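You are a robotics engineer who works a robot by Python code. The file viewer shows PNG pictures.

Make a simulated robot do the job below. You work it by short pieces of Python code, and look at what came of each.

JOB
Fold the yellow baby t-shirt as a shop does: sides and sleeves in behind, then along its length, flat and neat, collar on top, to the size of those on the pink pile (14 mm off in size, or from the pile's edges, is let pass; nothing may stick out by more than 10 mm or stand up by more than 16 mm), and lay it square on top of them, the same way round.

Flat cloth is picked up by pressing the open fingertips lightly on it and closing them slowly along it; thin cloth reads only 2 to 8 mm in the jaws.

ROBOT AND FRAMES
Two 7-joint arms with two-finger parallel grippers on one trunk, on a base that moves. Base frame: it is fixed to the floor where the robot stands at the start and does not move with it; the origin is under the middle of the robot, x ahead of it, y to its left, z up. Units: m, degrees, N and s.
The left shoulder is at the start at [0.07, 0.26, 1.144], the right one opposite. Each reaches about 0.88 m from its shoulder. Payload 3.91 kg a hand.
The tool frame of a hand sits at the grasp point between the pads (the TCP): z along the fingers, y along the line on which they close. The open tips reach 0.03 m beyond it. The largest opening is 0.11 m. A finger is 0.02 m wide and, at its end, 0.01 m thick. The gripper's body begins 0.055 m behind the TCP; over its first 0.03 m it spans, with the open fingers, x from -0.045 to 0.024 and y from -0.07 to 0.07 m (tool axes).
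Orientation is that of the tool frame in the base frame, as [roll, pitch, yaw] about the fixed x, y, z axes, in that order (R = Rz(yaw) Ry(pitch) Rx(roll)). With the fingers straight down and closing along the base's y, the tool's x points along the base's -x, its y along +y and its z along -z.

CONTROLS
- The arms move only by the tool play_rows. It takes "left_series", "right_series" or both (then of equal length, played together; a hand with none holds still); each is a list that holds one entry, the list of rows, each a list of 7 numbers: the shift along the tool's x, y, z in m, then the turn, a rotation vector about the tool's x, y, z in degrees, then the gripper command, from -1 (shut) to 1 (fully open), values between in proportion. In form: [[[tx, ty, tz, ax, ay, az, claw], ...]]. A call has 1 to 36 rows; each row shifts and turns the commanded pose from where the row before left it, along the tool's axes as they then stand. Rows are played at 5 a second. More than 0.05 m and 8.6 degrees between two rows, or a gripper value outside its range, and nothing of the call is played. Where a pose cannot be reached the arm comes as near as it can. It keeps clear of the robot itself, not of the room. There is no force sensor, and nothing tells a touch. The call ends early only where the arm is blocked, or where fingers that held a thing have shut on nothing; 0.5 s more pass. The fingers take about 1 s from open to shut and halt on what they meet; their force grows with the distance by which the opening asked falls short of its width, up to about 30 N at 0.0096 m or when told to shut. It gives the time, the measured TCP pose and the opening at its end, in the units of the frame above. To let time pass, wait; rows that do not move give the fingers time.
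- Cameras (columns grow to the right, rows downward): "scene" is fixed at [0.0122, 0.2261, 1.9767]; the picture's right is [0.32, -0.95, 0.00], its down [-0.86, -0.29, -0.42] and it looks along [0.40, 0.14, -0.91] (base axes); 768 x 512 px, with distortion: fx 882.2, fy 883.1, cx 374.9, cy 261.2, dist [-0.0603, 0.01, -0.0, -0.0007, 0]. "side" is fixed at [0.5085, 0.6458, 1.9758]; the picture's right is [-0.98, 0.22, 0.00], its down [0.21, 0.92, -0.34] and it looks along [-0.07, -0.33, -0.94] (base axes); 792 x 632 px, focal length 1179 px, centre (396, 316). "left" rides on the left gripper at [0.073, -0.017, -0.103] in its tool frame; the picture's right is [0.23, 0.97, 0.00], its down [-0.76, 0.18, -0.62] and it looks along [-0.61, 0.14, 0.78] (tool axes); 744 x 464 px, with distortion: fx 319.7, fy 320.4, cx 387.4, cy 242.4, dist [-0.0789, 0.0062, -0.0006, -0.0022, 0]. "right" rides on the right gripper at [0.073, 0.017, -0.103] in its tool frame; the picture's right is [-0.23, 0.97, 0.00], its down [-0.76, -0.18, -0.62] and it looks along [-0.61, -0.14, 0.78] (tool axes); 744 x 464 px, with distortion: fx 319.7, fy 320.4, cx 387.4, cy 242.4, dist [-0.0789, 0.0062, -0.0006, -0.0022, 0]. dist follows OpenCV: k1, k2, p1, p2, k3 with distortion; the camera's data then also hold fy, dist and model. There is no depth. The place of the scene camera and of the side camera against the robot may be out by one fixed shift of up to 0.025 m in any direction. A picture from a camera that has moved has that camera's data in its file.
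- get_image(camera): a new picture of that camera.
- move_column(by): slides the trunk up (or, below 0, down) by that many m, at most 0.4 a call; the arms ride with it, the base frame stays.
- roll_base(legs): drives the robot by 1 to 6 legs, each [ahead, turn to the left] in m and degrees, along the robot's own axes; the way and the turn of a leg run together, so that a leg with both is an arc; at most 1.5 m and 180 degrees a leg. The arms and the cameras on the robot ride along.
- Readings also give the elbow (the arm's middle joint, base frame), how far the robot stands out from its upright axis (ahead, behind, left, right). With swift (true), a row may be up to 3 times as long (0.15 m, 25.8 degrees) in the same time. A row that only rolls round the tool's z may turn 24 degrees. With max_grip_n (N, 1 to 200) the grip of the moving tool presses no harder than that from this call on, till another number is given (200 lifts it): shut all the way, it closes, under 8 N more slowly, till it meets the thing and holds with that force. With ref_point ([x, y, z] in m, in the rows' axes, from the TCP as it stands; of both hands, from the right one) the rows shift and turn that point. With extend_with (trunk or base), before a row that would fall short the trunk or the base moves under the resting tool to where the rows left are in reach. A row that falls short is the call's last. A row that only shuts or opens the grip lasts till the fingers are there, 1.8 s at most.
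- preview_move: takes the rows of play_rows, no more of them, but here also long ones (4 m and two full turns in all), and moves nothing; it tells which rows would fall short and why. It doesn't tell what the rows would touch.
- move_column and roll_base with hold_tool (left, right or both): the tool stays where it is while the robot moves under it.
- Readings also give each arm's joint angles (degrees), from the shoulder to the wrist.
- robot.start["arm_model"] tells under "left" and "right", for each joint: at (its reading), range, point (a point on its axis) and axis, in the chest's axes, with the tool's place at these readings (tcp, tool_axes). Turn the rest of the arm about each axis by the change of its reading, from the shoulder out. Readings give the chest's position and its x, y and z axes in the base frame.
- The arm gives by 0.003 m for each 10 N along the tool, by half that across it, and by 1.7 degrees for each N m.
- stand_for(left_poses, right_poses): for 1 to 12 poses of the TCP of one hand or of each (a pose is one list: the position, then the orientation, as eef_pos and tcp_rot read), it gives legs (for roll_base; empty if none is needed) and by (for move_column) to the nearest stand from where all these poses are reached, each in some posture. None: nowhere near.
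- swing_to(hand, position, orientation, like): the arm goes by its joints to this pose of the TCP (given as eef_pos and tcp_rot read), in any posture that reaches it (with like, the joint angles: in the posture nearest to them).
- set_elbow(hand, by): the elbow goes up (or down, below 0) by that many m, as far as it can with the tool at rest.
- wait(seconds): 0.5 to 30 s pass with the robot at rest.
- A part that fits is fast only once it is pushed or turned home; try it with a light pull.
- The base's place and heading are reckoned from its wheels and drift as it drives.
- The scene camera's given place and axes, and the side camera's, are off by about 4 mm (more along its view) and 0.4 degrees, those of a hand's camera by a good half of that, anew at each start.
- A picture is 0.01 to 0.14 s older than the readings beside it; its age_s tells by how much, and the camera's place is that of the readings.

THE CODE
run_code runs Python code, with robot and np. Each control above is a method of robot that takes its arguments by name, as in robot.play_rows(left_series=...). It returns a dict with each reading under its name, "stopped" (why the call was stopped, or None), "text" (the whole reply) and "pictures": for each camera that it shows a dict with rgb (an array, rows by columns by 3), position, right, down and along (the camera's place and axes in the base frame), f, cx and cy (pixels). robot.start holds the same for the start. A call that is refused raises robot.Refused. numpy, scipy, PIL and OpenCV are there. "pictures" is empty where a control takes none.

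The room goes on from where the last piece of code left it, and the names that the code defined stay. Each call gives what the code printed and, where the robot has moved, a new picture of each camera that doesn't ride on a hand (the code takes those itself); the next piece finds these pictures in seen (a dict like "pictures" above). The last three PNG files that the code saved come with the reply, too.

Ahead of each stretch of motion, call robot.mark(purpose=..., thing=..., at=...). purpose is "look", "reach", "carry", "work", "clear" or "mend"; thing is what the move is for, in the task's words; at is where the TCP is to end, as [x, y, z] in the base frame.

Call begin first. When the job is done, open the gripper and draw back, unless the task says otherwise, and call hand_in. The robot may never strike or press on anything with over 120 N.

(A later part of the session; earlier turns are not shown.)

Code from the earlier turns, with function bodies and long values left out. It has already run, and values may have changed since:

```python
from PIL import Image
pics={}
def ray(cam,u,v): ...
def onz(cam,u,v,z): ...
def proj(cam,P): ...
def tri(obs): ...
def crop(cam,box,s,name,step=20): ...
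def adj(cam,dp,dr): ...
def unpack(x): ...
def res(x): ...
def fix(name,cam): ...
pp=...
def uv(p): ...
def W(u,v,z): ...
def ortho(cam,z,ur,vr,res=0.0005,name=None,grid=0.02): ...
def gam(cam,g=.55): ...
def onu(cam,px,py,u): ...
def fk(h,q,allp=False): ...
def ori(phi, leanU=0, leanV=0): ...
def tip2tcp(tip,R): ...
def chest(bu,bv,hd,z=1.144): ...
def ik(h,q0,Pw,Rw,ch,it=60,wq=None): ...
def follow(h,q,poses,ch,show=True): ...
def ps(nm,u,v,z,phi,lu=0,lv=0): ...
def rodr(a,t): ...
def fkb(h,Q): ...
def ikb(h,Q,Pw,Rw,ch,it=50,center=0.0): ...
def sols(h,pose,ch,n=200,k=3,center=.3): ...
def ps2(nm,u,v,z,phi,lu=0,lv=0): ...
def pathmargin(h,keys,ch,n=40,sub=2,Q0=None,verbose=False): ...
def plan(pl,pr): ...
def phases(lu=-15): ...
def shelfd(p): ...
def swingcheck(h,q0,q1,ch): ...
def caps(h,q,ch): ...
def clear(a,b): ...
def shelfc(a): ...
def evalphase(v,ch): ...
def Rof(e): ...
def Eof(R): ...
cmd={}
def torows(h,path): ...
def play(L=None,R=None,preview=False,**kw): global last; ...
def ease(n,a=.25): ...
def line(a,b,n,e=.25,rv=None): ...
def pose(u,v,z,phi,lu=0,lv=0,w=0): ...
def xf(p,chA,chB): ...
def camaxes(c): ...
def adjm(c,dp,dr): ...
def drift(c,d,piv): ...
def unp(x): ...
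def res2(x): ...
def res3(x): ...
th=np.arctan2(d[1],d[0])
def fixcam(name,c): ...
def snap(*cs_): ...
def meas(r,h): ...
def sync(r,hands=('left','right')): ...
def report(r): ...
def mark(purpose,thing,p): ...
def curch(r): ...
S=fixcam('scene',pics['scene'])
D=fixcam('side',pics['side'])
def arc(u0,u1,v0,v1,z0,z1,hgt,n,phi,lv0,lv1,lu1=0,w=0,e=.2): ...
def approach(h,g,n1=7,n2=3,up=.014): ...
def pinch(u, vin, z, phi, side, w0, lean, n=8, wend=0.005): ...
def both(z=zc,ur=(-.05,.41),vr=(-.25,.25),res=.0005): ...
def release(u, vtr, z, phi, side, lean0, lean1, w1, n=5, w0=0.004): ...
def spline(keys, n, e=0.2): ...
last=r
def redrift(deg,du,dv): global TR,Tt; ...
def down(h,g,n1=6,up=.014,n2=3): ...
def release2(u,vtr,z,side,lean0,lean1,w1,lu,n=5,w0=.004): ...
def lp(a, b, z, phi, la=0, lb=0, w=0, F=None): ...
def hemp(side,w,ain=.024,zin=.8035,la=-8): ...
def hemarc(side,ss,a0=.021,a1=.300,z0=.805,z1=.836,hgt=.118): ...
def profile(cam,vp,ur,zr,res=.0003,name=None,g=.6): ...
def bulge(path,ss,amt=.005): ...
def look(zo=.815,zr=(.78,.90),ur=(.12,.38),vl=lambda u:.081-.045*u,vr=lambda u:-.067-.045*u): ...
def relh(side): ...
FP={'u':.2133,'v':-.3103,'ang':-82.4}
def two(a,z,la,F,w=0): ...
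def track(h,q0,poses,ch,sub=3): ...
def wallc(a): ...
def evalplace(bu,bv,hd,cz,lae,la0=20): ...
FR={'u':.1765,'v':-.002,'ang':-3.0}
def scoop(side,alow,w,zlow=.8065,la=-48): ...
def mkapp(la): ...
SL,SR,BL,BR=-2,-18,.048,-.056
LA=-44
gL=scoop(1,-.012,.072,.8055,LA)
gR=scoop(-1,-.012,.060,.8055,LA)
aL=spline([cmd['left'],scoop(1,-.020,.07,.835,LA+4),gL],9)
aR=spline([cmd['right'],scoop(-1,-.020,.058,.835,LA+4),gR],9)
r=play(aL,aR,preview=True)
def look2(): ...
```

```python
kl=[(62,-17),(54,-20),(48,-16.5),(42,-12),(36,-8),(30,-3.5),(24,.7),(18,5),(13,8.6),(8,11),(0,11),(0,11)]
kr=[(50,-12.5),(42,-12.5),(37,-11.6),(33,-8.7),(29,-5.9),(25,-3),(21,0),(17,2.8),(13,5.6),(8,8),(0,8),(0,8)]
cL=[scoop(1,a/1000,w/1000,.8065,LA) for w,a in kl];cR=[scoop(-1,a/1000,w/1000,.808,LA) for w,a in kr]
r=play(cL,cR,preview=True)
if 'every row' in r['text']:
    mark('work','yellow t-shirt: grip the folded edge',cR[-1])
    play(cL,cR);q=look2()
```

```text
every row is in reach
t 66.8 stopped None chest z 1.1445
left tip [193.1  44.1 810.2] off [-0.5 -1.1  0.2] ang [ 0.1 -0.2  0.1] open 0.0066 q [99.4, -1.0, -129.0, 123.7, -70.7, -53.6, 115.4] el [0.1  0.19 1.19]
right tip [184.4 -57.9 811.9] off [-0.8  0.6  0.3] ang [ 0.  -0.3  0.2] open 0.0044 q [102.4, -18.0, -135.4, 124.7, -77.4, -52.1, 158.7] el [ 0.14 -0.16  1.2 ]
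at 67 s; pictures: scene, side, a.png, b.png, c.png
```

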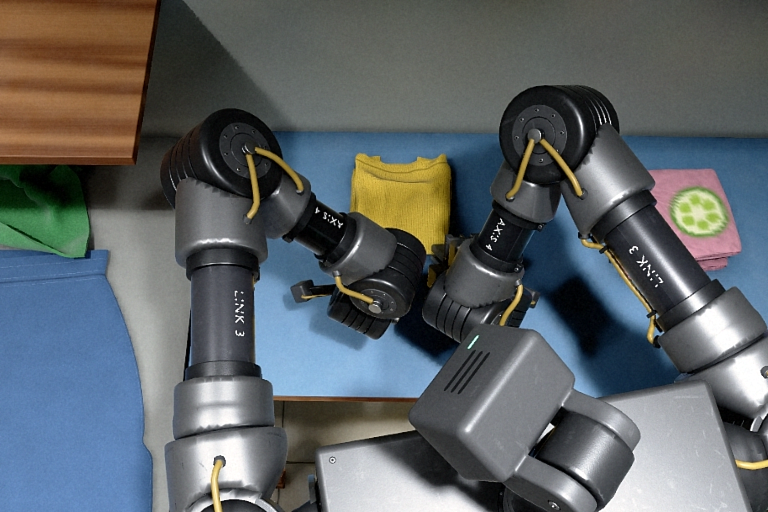

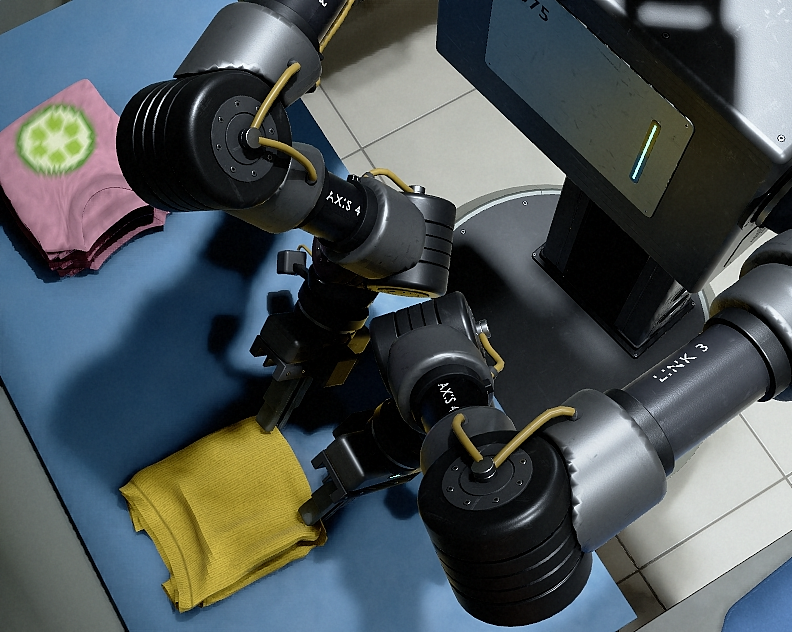

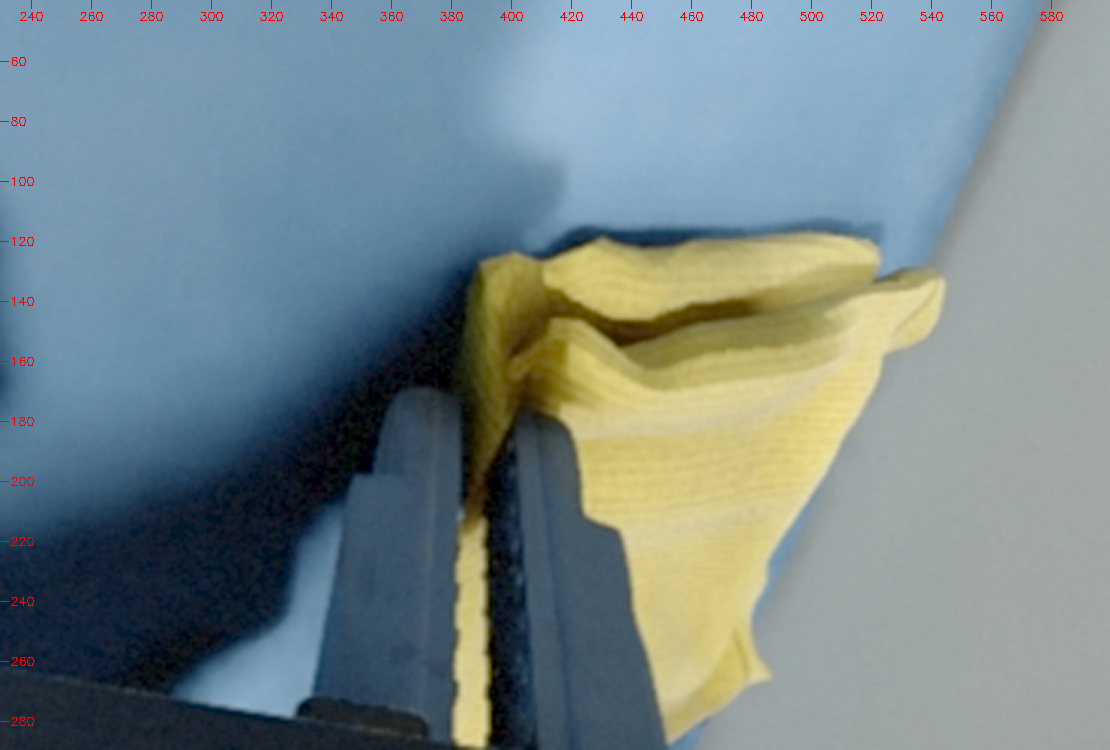

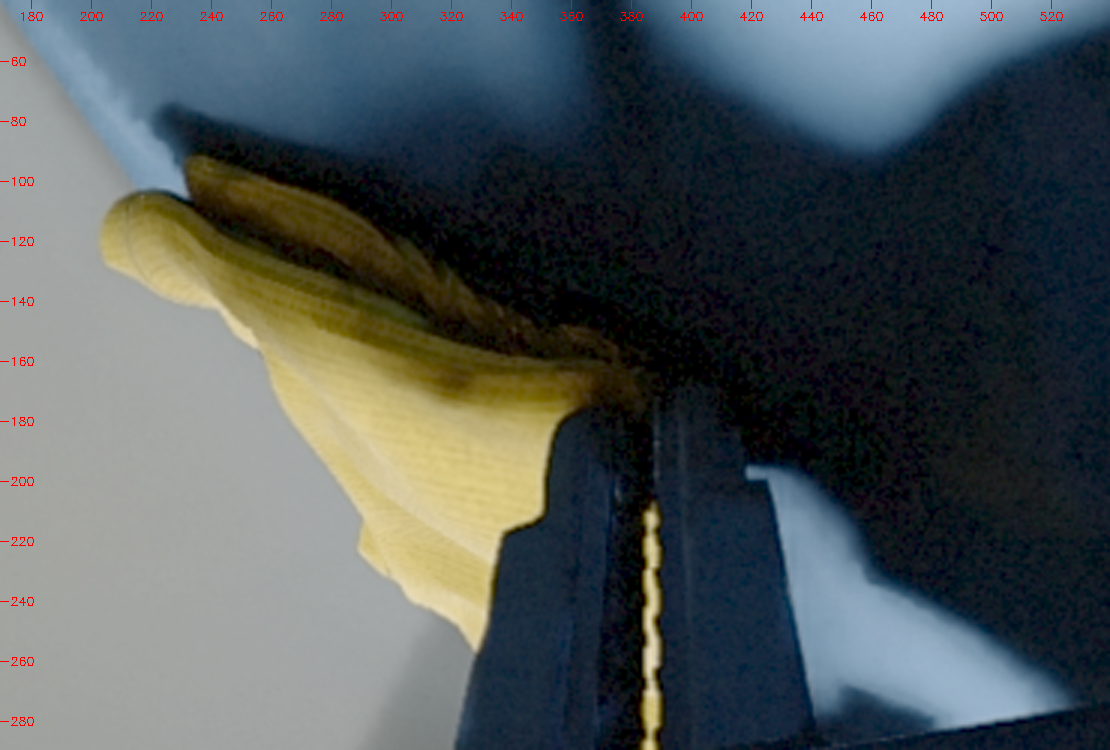

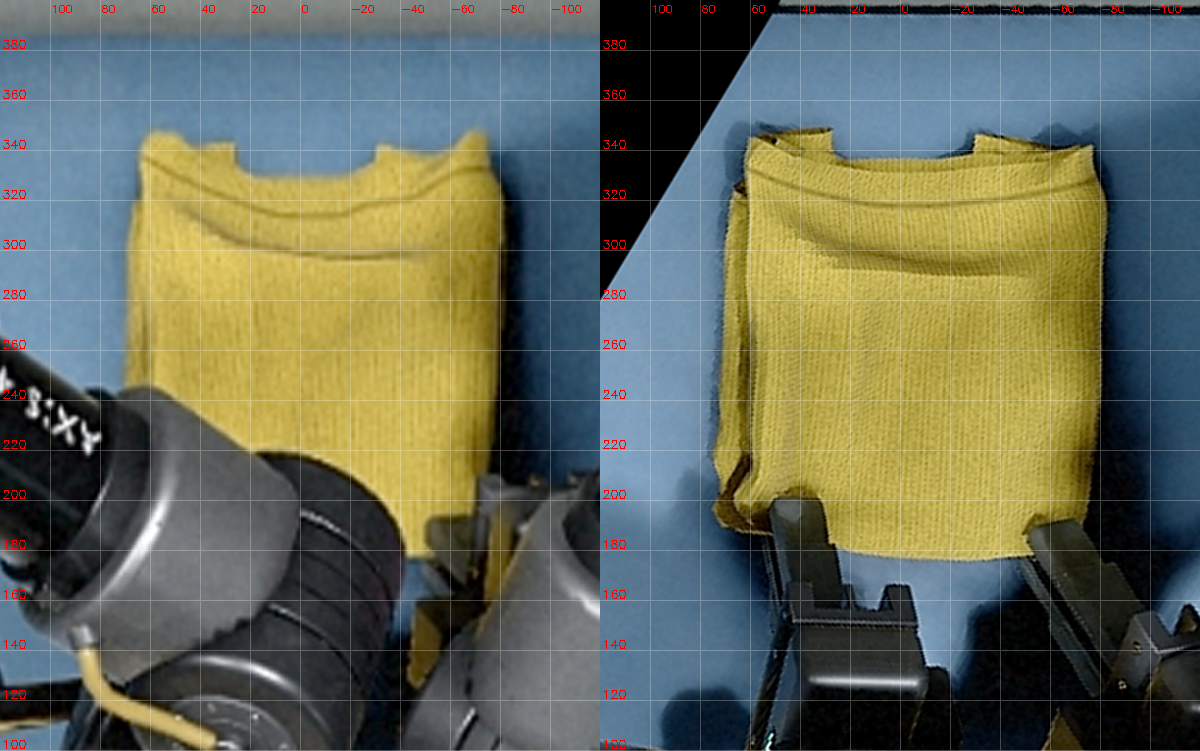

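```python
def twop(keys,n,e=.25):
    ks=[two(*k) for k in keys]
    return spline([cmd['left']]+[k[0] for k in ks],n,e),spline([cmd['right']]+[k[1] for k in ks],n,e)
pL,pR=twop([(.02,.85,-38,FR),(.042,.90,-27,FR),(.066,.945,-14,FR)],11)
r=play(pL,pR,preview=True)
def look3():
    q=snap('left','right','side','scene')
    for c in('left','right'): crop(gam(q[c],.65),(180,0,600,300),3,c+'.png')
    return q
if 'every row' in r['text']:
    mark('carry','folded yellow t-shirt',pR[-1])
    play(pL,pR);q=look3();crop(gam(q['scene'],.7),(300,130,500,300),5,'c.png')
```

```text
every row is in reach
t 69.5 stopped None chest z 1.1437
left tip [244.5  41.1 945.1] off [-0.6 -1.3  0.1] ang [-0.1 -0.3  0. ] open 0.0048 q [116.0, 7.2, -112.4, 98.2, -66.3, 8.5, 77.3] el [0.06 0.23 1.3 ]
right tip [238.7 -61.1 945.2] off [-0.9  0.2  0.1] ang [ 0.1 -0.2  0.1] open 0.0038 q [116.4, 15.4, -112.8, 111.6, -53.8, -1.1, 108.3] el [ 0.17 -0.37  1.3 ]
at 70 s; pictures: scene, side, left.png, right.png, c.png
```

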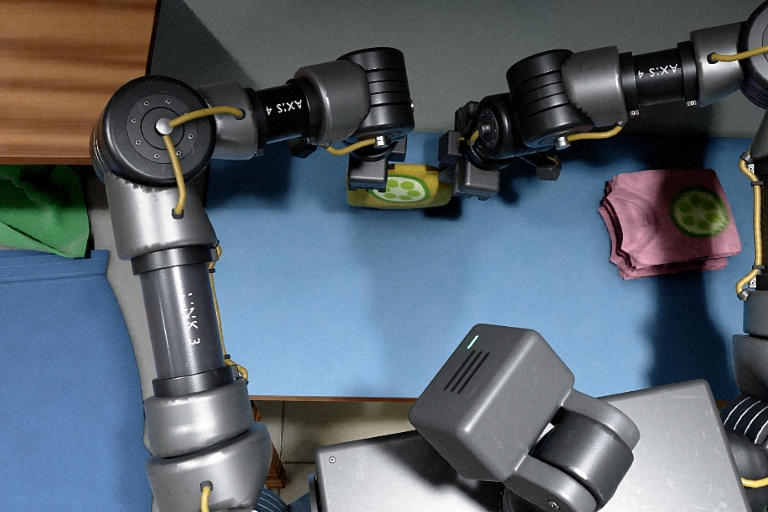

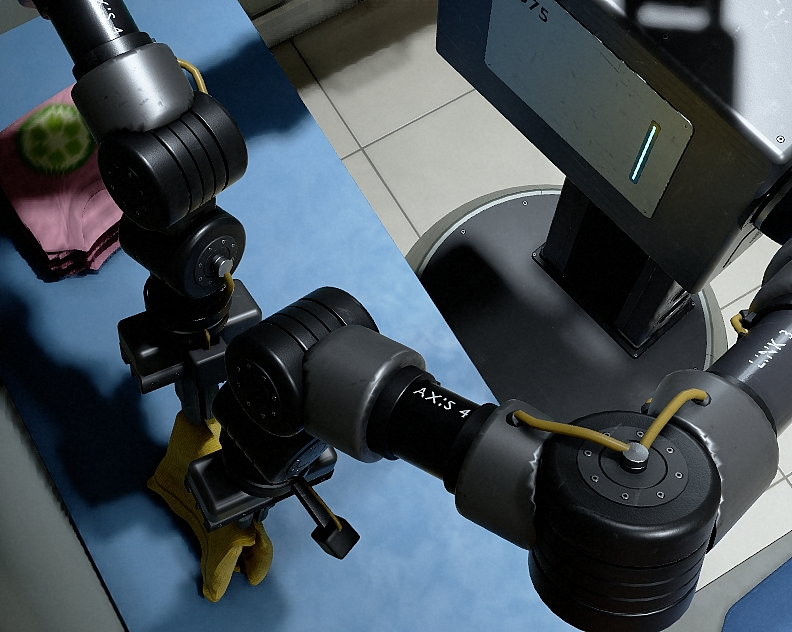

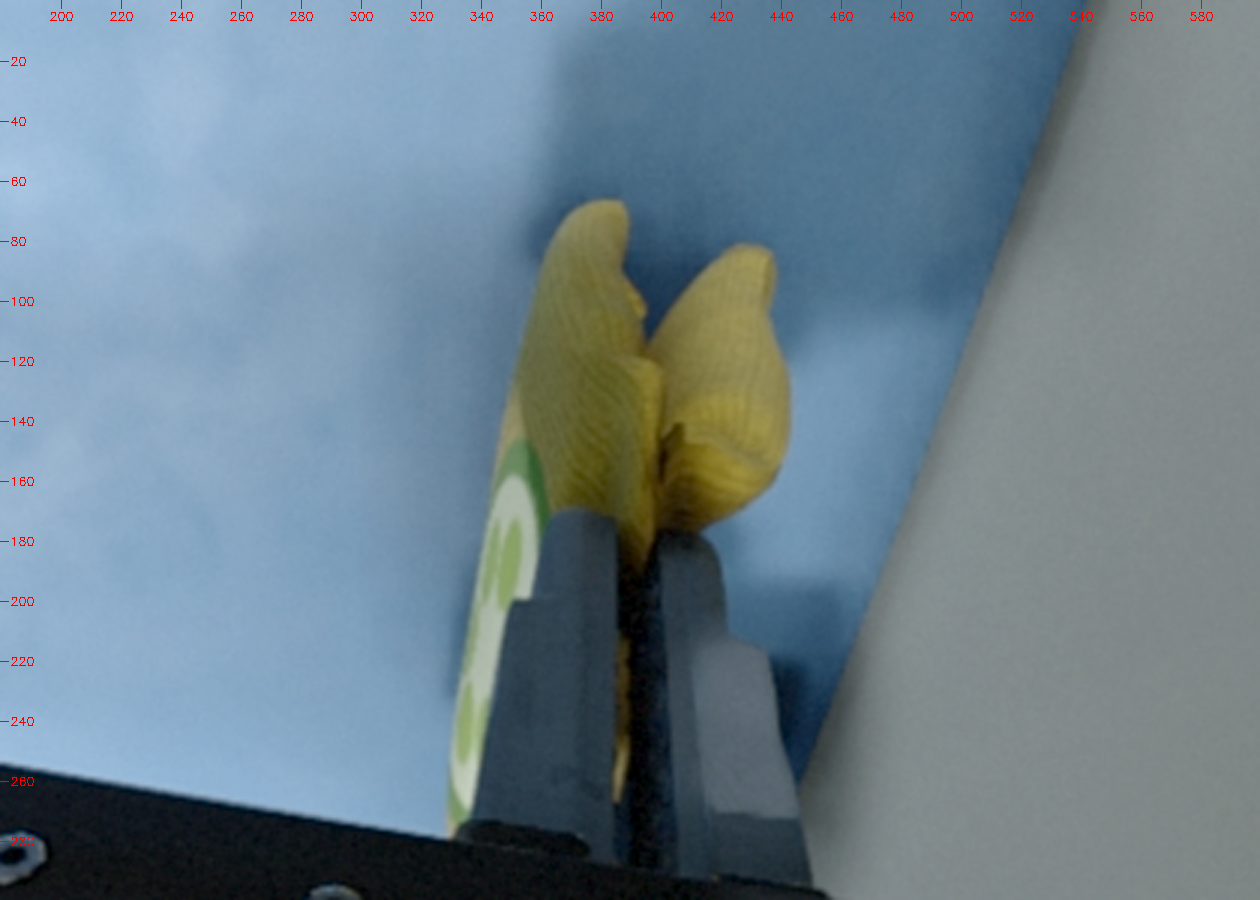

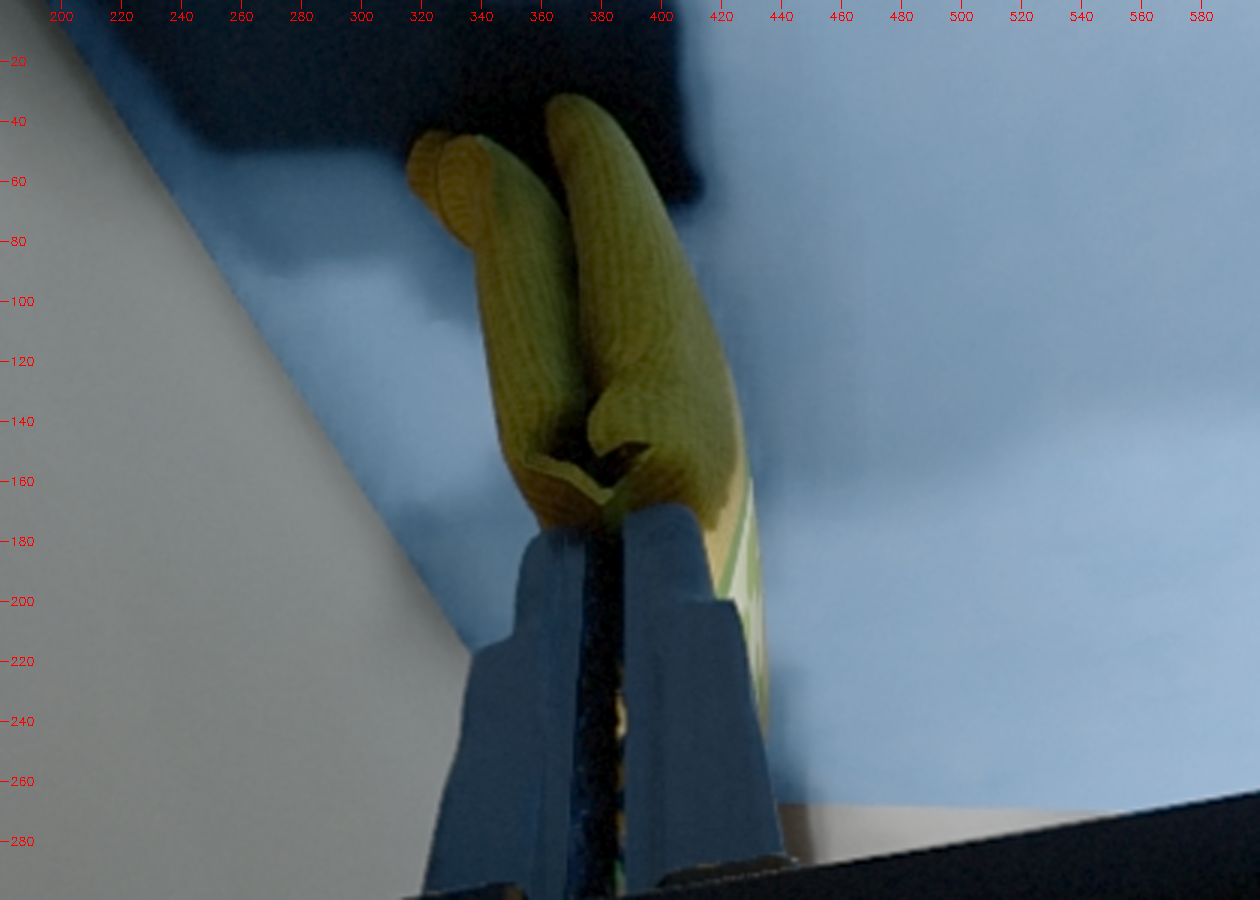

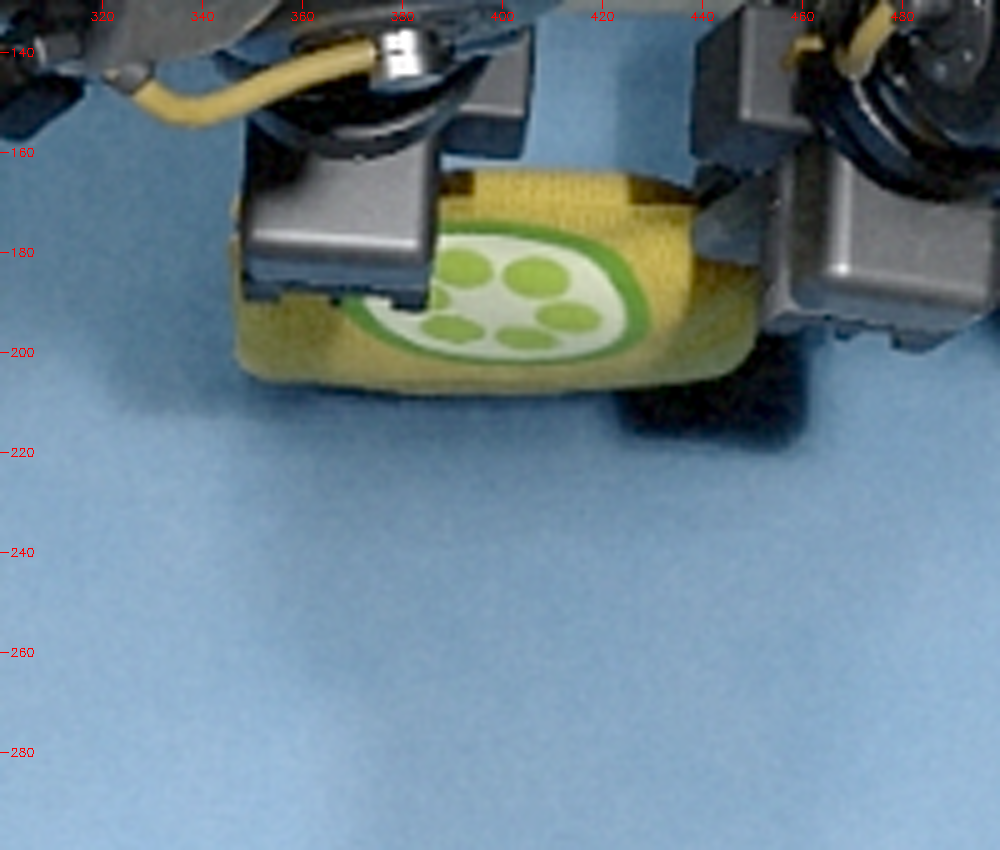

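```python
chN=curch(last);bu0,bv0=uv(chN[0])[:2];hd0=np.degrees(np.arctan2(*chN[1][[1,0],0])-th);print(bu0,bv0,hd0)
qn={h:last[h+'_joint angles'] for h in('left','right')}
def evalcarry(bu,bv,hd,cz,a0,la0=28,lae=30):
    ch=chest(bu,bv,hd,cz)
    keys=[two(a0,.99,la0,FP),two(.07,.965,lae,FP),two(.158,.88,lae,FP)]
    tl=track('left',[120,0,-125,90,-55,40,60],[k[0] for k in keys],ch,2);tr=track('right',[120,5,-120,90,-60,40,120],[k[1] for k in keys],ch,2)
    cl=[(caps('left',a[0],ch),caps('right',b[0],ch)) for a,b in zip(tl,tr)]
    return [round(x[1]) for x in tl],[round(x[1]) for x in tr],round(min(clear(*c) for c in cl)*1000),[round(c[0][7,0]*1000) for c in cl]
for bu,bv,hd in [(-.235,-.20,-52),(-.22,-.218,-52),(-.225,-.20,-48),(-.21,-.216,-48),(-.228,-.228,-47),(-.235,-.235,-44),(-.225,-.215,-45)]:
    for a0 in (-.035,-.055): print(bu,bv,hd,a0,evalcarry(bu,bv,hd,1.144,a0))
```

```text
-0.29677279945228213 -0.11982639503500439 10.828939293615969
-0.235 -0.2 -52 -0.035 ([9, 7, 3], [7, 12, 19], 35, [300, 264, 233])
-0.235 -0.2 -52 -0.055 ([8, 7, 3], [5, 12, 19], 35, [306, 264, 233])
-0.22 -0.218 -52 -0.035 ([10, 9, 6], [6, 12, 20], 43, [319, 286, 261])
-0.22 -0.218 -52 -0.055 ([9, 9, 6], [4, 11, 20], 43, [324, 286, 261])
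-0.225 -0.2 -48 -0.035 ([11, 7, 1], [11, 18, 26], 30, [292, 253, 217])
-0.225 -0.2 -48 -0.055 ([11, 7, 1], [9, 17, 26], 30, [298, 253, 217])
-0.21 -0.216 -48 -0.035 ([12, 10, 6], [8, 16, 26], 38, [310, 274, 246])
-0.21 -0.216 -48 -0.055 ([12, 10, 6], [6, 15, 26], 38, [316, 274, 246])
-0.228 -0.228 -47 -0.035 ([11, 8, 5], [9, 15, 24], 36, [295, 261, 235])
-0.228 -0.228 -47 -0.055 ([10, 8, 5], [6, 14, 24], 36, [300, 261, 235])
-0.235 -0.235 -44 -0.035 ([11, 8, 3], [7, 15, 26], 32, [278, 245, 216])
-0.235 -0.235 -44 -0.055 ([10, 8, 3], [6, 14, 26], 32, [283, 245, 216])
-0.225 -0.215 -45 -0.035 ([12, 8, 2], [8, 16, 28], 29, [284, 247, 213])
-0.225 -0.215 -45 -0.055 ([12, 8, 2], [6, 15, 28], 29, [290, 247, 213])
at 70 s; pictures: none, as the robot has not moved
```

```python
BT=(-.228,-.227,-46.5);chT=chest(*BT,1.144);chN2=chest(bu0,bv0,hd0,1.144)
dirn=np.degrees(np.arctan2(BT[1]-bv0,BT[0]-bu0));dist=np.hypot(BT[1]-bv0,BT[0]-bu0);print(dirn,dist)
for apre in (.0,.04,.07,.10):
    k=two(apre,1.055,20,FP);kL=xf(k[0],chT,chN2);kR=xf(k[1],chT,chN2)
    mid=two(.066,1.01,-3,FR)
    tl=track('left',qn['left'],[cmd['left'],mid[0],kL],chN2);tr=track('right',qn['right'],[cmd['right'],mid[1],kR],chN2)
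    sw=[chest(bu0,bv0,h,1.144) for h in np.linspace(hd0,dirn,15)]+[chest(BT[0],BT[1],h,1.144) for h in (dirn,BT[2])]
    cs_l=[caps('left',tl[-1][0],c) for c in sw]
    print(apre,'m',[round(x[1]) for x in tl],[round(x[1]) for x in tr],'tipL',np.round(uv(kL[0]),3),'shelf',round(1000*min(shelfc(c) for c in cs_l)),'wall',round(1000*min(wallc(c) for c in cs_l)))
# height of the teal furniture's top, from the first right-hand picture and the floor foot
for p in [(0,75),(215,245),(10,20)]: print([np.round(uv(onz(pics['right'],*p,z)),2) for z in (.7,.8,.9)])
```

```text
-57.31190105426728 0.12734158608128276
0.0 m [23, 22, 11] [30, 30, 9] tipL [0.041 0.245 1.083] shelf 50 wall 31
0.04 m [23, 22, 11] [30, 30, 13] tipL [0.077 0.228 1.083] shelf 45 wall 26
0.07 m [23, 22, 10] [30, 30, 16] tipL [0.104 0.215 1.083] shelf 51 wall 22
0.1 m [23, 22, 9] [30, 30, 20] tipL [0.131 0.202 1.083] shelf 58 wall 18
[array([-0.48, -0.81,  0.7 ]), array([-0.43, -0.7 ,  0.8 ]), array([-0.38, -0.59,  0.9 ])]
[array([-0.02, -0.77,  0.7 ]), array([-0.05, -0.67,  0.8 ]), array([-0.09, -0.57,  0.9 ])]
[array([-0.51, -0.71,  0.7 ]), array([-0.45, -0.62,  0.8 ]), array([-0.4 , -0.53,  0.9 ])]
at 70 s; pictures: none, as the robot has not moved
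```

```python
def inchest(cam,ch):
    c=dict(cam);c['position']=ch[1].T@(cam['position']-ch[0])
    for k in('right','down','along'): c[k]=ch[1].T@cam[k]
    return c
print('chest corner',tri([(inchest(D,(np.array([0,0,1.144]),np.eye(3))),660,148),(inchest(D,chest(-.2965,-.1233,31.7)),772,271),(inchest(D,chN2),700,294)]))
k=two(.05,1.058,20,FP);kL=xf(k[0],chT,chN2);kR=xf(k[1],chT,chN2)
m1=two(.066,1.005,-4,FR)
pL=spline([cmd['left'],m1[0],kL],17,.3)
# the right hand keeps its place relative to the left, so the shirt is not pulled
def follow_left(pL):
    Rrel=cmd['left'][1].T@cmd['right'][1];prel=cmd['left'][1].T@(cmd['right'][0]-cmd['left'][0])
    return [(p[0]+p[1]@prel,p[1]@Rrel,0) for p in pL]
pR=follow_left(pL);print(np.linalg.norm(pR[-1][0]-kR[0]))
r=play(pL,pR,preview=True)
print('shelf on the way',min(shelfc(caps('left',x[0],chN2)) for x in track('left',qn['left'],pL,chN2,1)))
```

```text
chest corner (array([ 0.13034403,  0.17705738, -0.17822832]), [2.1, 2.2, 4.2])
2.482534153247273e-16
every row is in reach
shelf on the way 0.04923382286855536
at 70 s; pictures: scene, side
```

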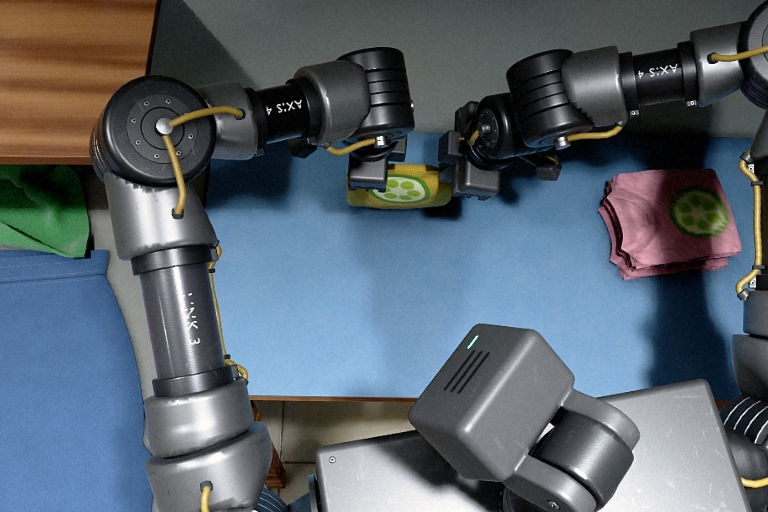

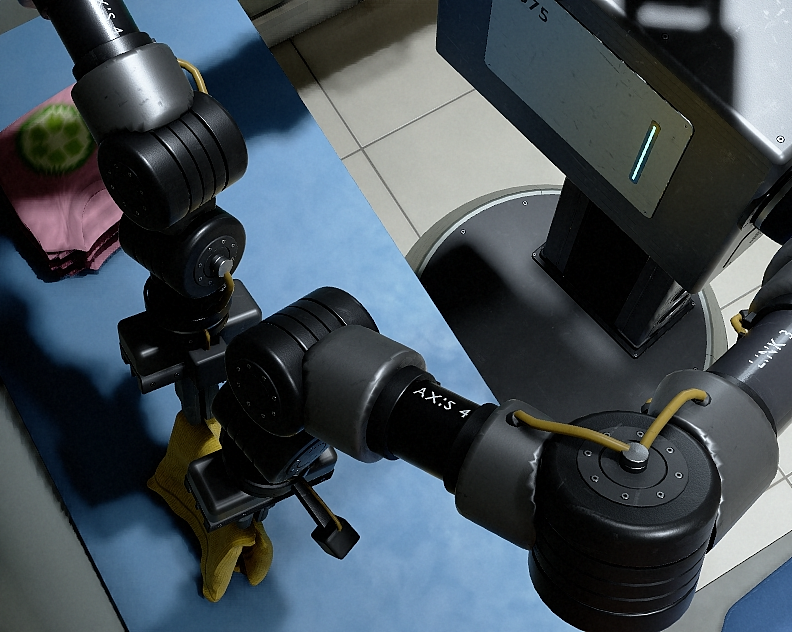

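```python
mark('carry','folded yellow t-shirt',pR[-1])
play(pL,pR);q=look3()
qn={h:last[h+'_joint angles'] for h in('left','right')};cz=last['chest position'][2]
sw=[chest(bu0,bv0,h,cz) for h in np.linspace(hd0,dirn,25)]+[chest(BT[0],BT[1],h,cz) for h in np.linspace(dirn,BT[2],4)]
cs_l=[caps('left',qn['left'],c) for c in sw]
print('shelf',round(1000*min(shelfc(c) for c in cs_l)),'wall',[round(1000*wallc(c)) for c in cs_l])
```

```text
t 73.7 stopped None chest z 1.1438
left tip [  76.8  228.  1058. ] off [-0.4 -1.1 -0.1] ang [0.3 0.1 0.2] open 0.0046 q [140.8, 18.1, -133.9, 108.5, -75.3, 49.5, 32.1] el [-0.05  0.29  1.41]
right tip [  33.1  135.1 1058. ] off [-0.1  0.3 -0. ] ang [ 0.1 -0.1  0. ] open 0.0035 q [119.1, -6.5, -89.2, 98.0, -54.0, 22.3, 158.2] el [ 0.13 -0.23  1.33]
shelf 51 wall [211, 197, 181, 165, 150, 136, 123, 112, 102, 93, 86, 81, 76, 73, 72, 72, 74, 77, 81, 87, 94, 103, 113, 124, 137, 68, 52, 38, 27]
at 75 s; pictures: scene, side, left.png, right.png
```

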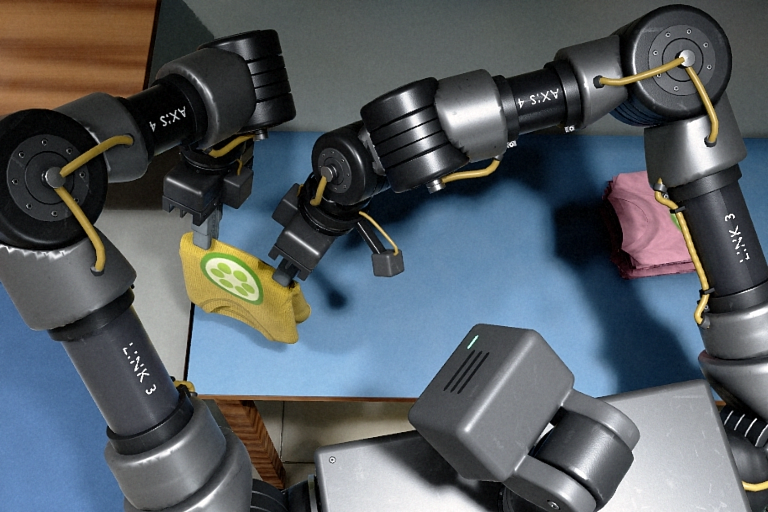

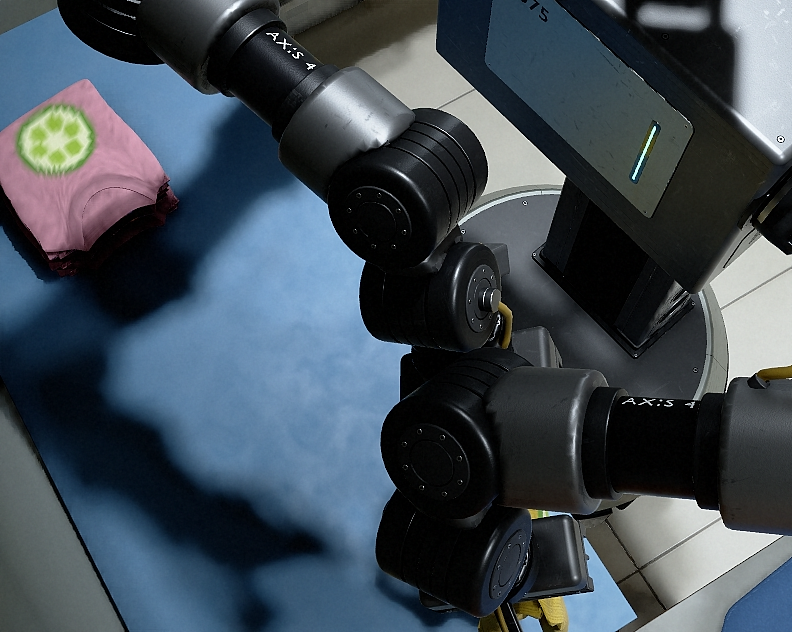

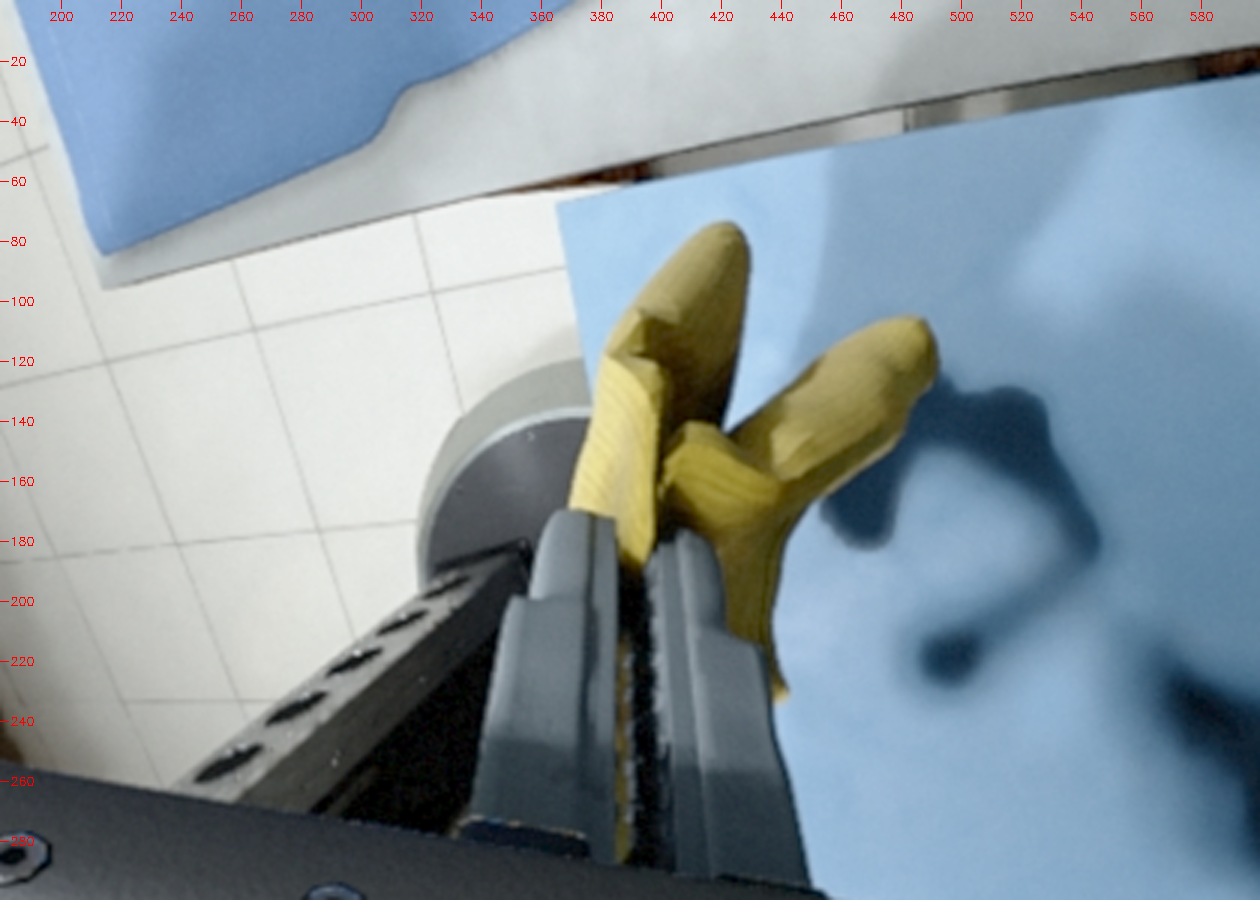

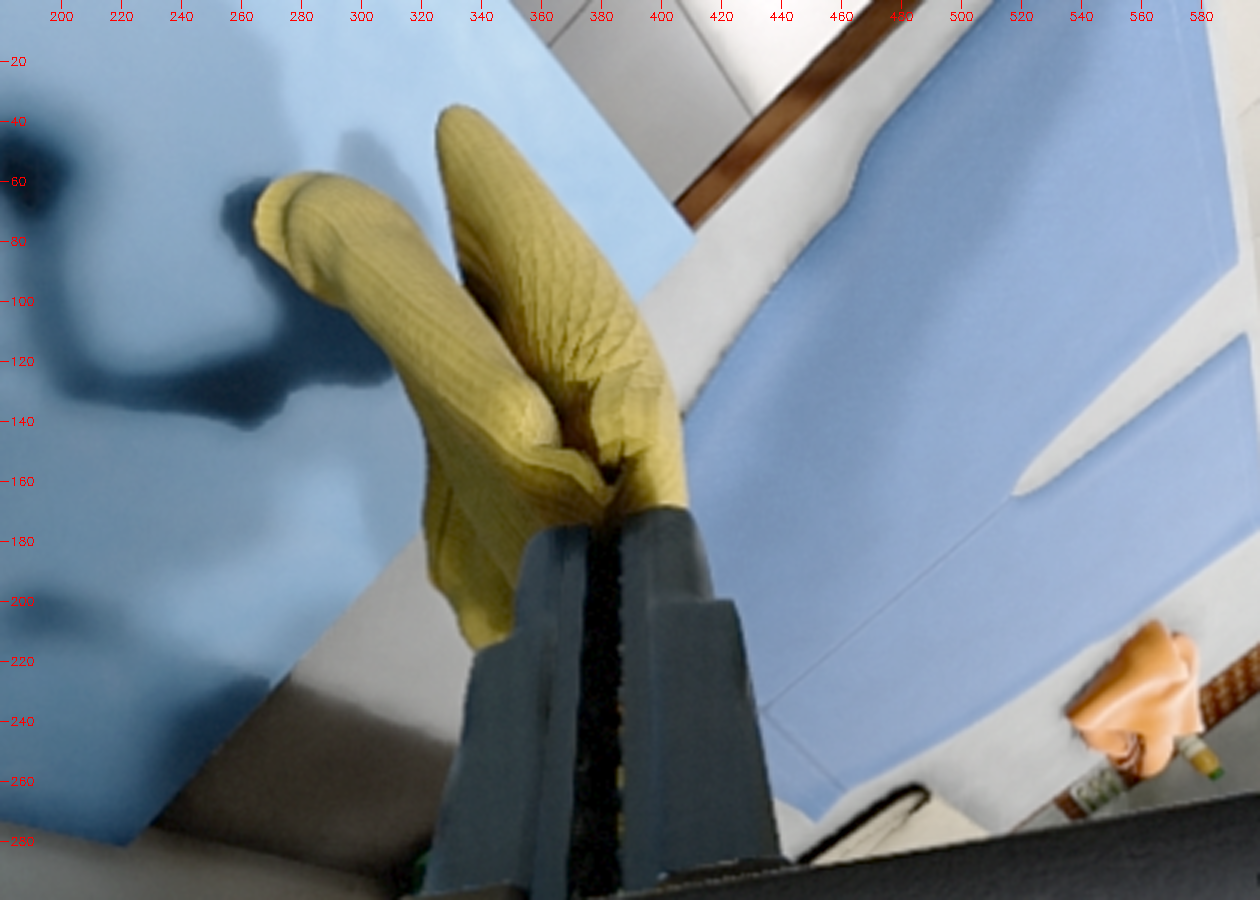

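```python
mark('carry','folded yellow t-shirt, to the pink pile',two(.05,1.058,20,FP)[1])
r=robot.roll_base(legs=[[0,-70.8],[.075,0],[.053,13.5]]);last=r;sync(r);report(r);print(r['robot x, y, heading'],r['stopped'])
print(uv(curch(last)[0]),np.degrees(np.arctan2(*curch(last)[1][[1,0],0])-th))
q=snap('left','right','side','scene')
for c in('left','right'): Image.fromarray(gam(q[c],.7)['rgb']).save(c+'.png')
```

```text
t 80.8 stopped None chest z 1.1438
left tip [ 257.8 -370.7 1057.4] off [0. 0. 0.] ang [0. 0. 0.] open 0.0044 q [140.8, 18.5, -133.7, 108.9, -75.1, 49.2, 32.1] el [ 0.25 -0.23  1.41]
right tip [ 156.  -381.1 1058.3] off [0. 0. 0.] ang [0. 0. 0.] open 0.0034 q [119.1, -6.5, -89.1, 98.0, -54.1, 22.3, 158.2] el [-0.11 -0.65  1.33]
[0.2116, 0.0299, -28.9] None
[-0.23175257 -0.22929388  1.1438    ] -48.24863088074732
at 82 s; pictures: scene, side, left.png, right.png
```

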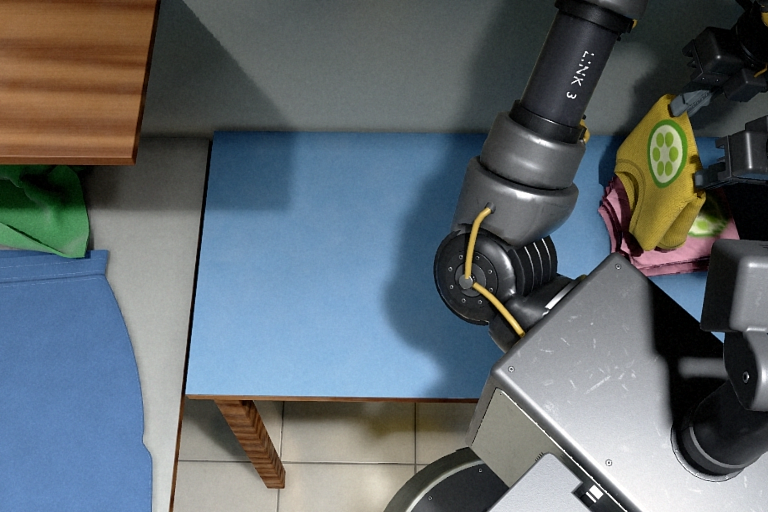

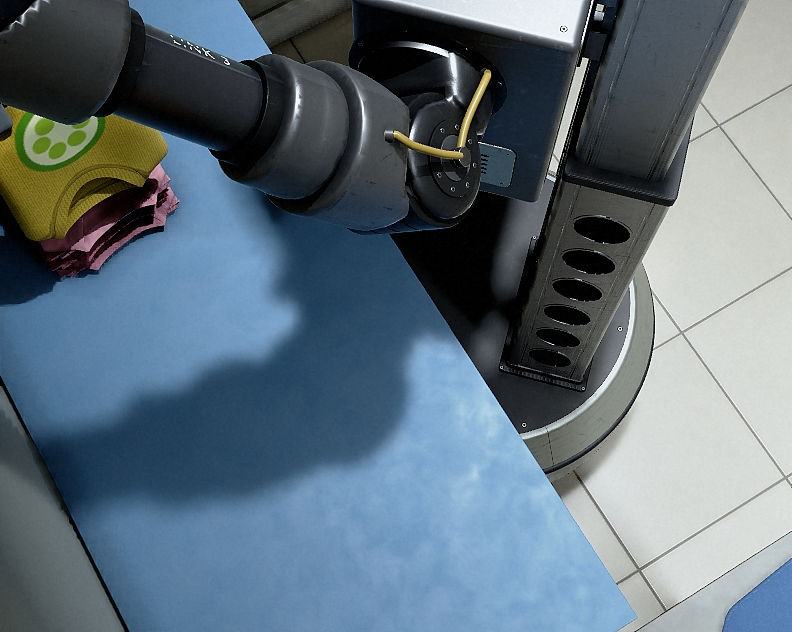

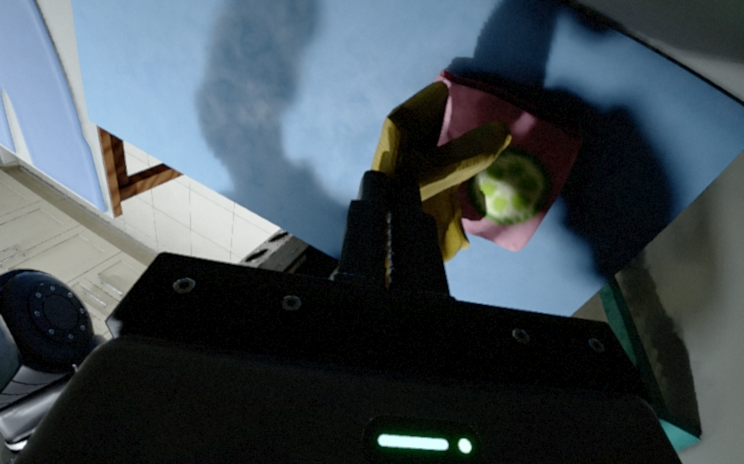

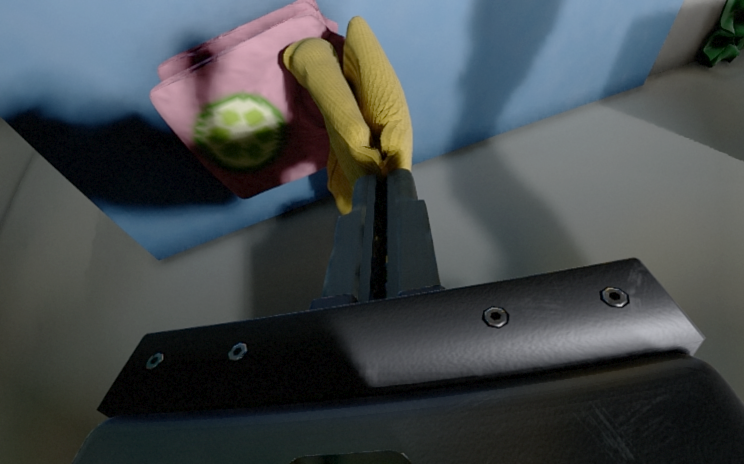

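```python
PP={k:tri([(S,*a),(D,*b)])[0] for k,(a,b) in pp.items()}
for k in PP: print(k,np.round(uv(PP[k])*1000,1))
zl=PP['lime'][2]
ims=[ortho(gam(c,g),zl,(.12,.33),(-.51,-.29),.0004) for c,g in((S,.9),(D,.9),(q['left'],.5),(q['right'],.6))]
Image.fromarray(np.vstack([np.hstack(ims[:2]),np.hstack(ims[2:])])).save('a.png')
p,e=tri([(q['left'],509,188),(q['right'],240,130)]);print('lime by hands',np.round(uv(p)*1000,1),e)
crop(gam(q['scene'],.7),(590,70,768,290),5,'b.png');crop(gam(q['side'],.7),(0,90,200,290),5,'c.png')
for c,pts_ in (('left',[(130,138),(270,222),(578,318),(742,158),(620,38),(730,100)]),('right',[(160,260),(250,227),(500,135),(640,87),(10,128)])):
    print(c,[np.round(uv(onz(q[c],*p,.80))[:2]*1000).tolist() for p in pts_])
```

```text
colFar [ 255.8 -305.1  848.6]
colNear [ 171.6 -316.2  852.4]
shFar [ 293.7 -326.3  853.3]
botNear [ 168.1 -484.4  858.6]
shNear [ 145.3 -336.6  844. ]
lime [ 228.7 -433.3  858.2]
lowColNear [ 173.6 -311.4  808.1]
lowColFar [ 256.7 -301.3  809.2]
lime by hands [ 216.3 -454.8  851.8] [0.7, 0.7]
left [[-5.0, 165.0], [-29.0, -151.0], [74.0, -650.0], [338.0, -656.0], [379.0, -482.0], [376.0, -606.0]]
right [[378.0, -651.0], [386.0, -519.0], [403.0, -91.0], [418.0, 254.0], [156.0, -645.0]]
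at 82 s; pictures: a.png, b.png, c.png
```

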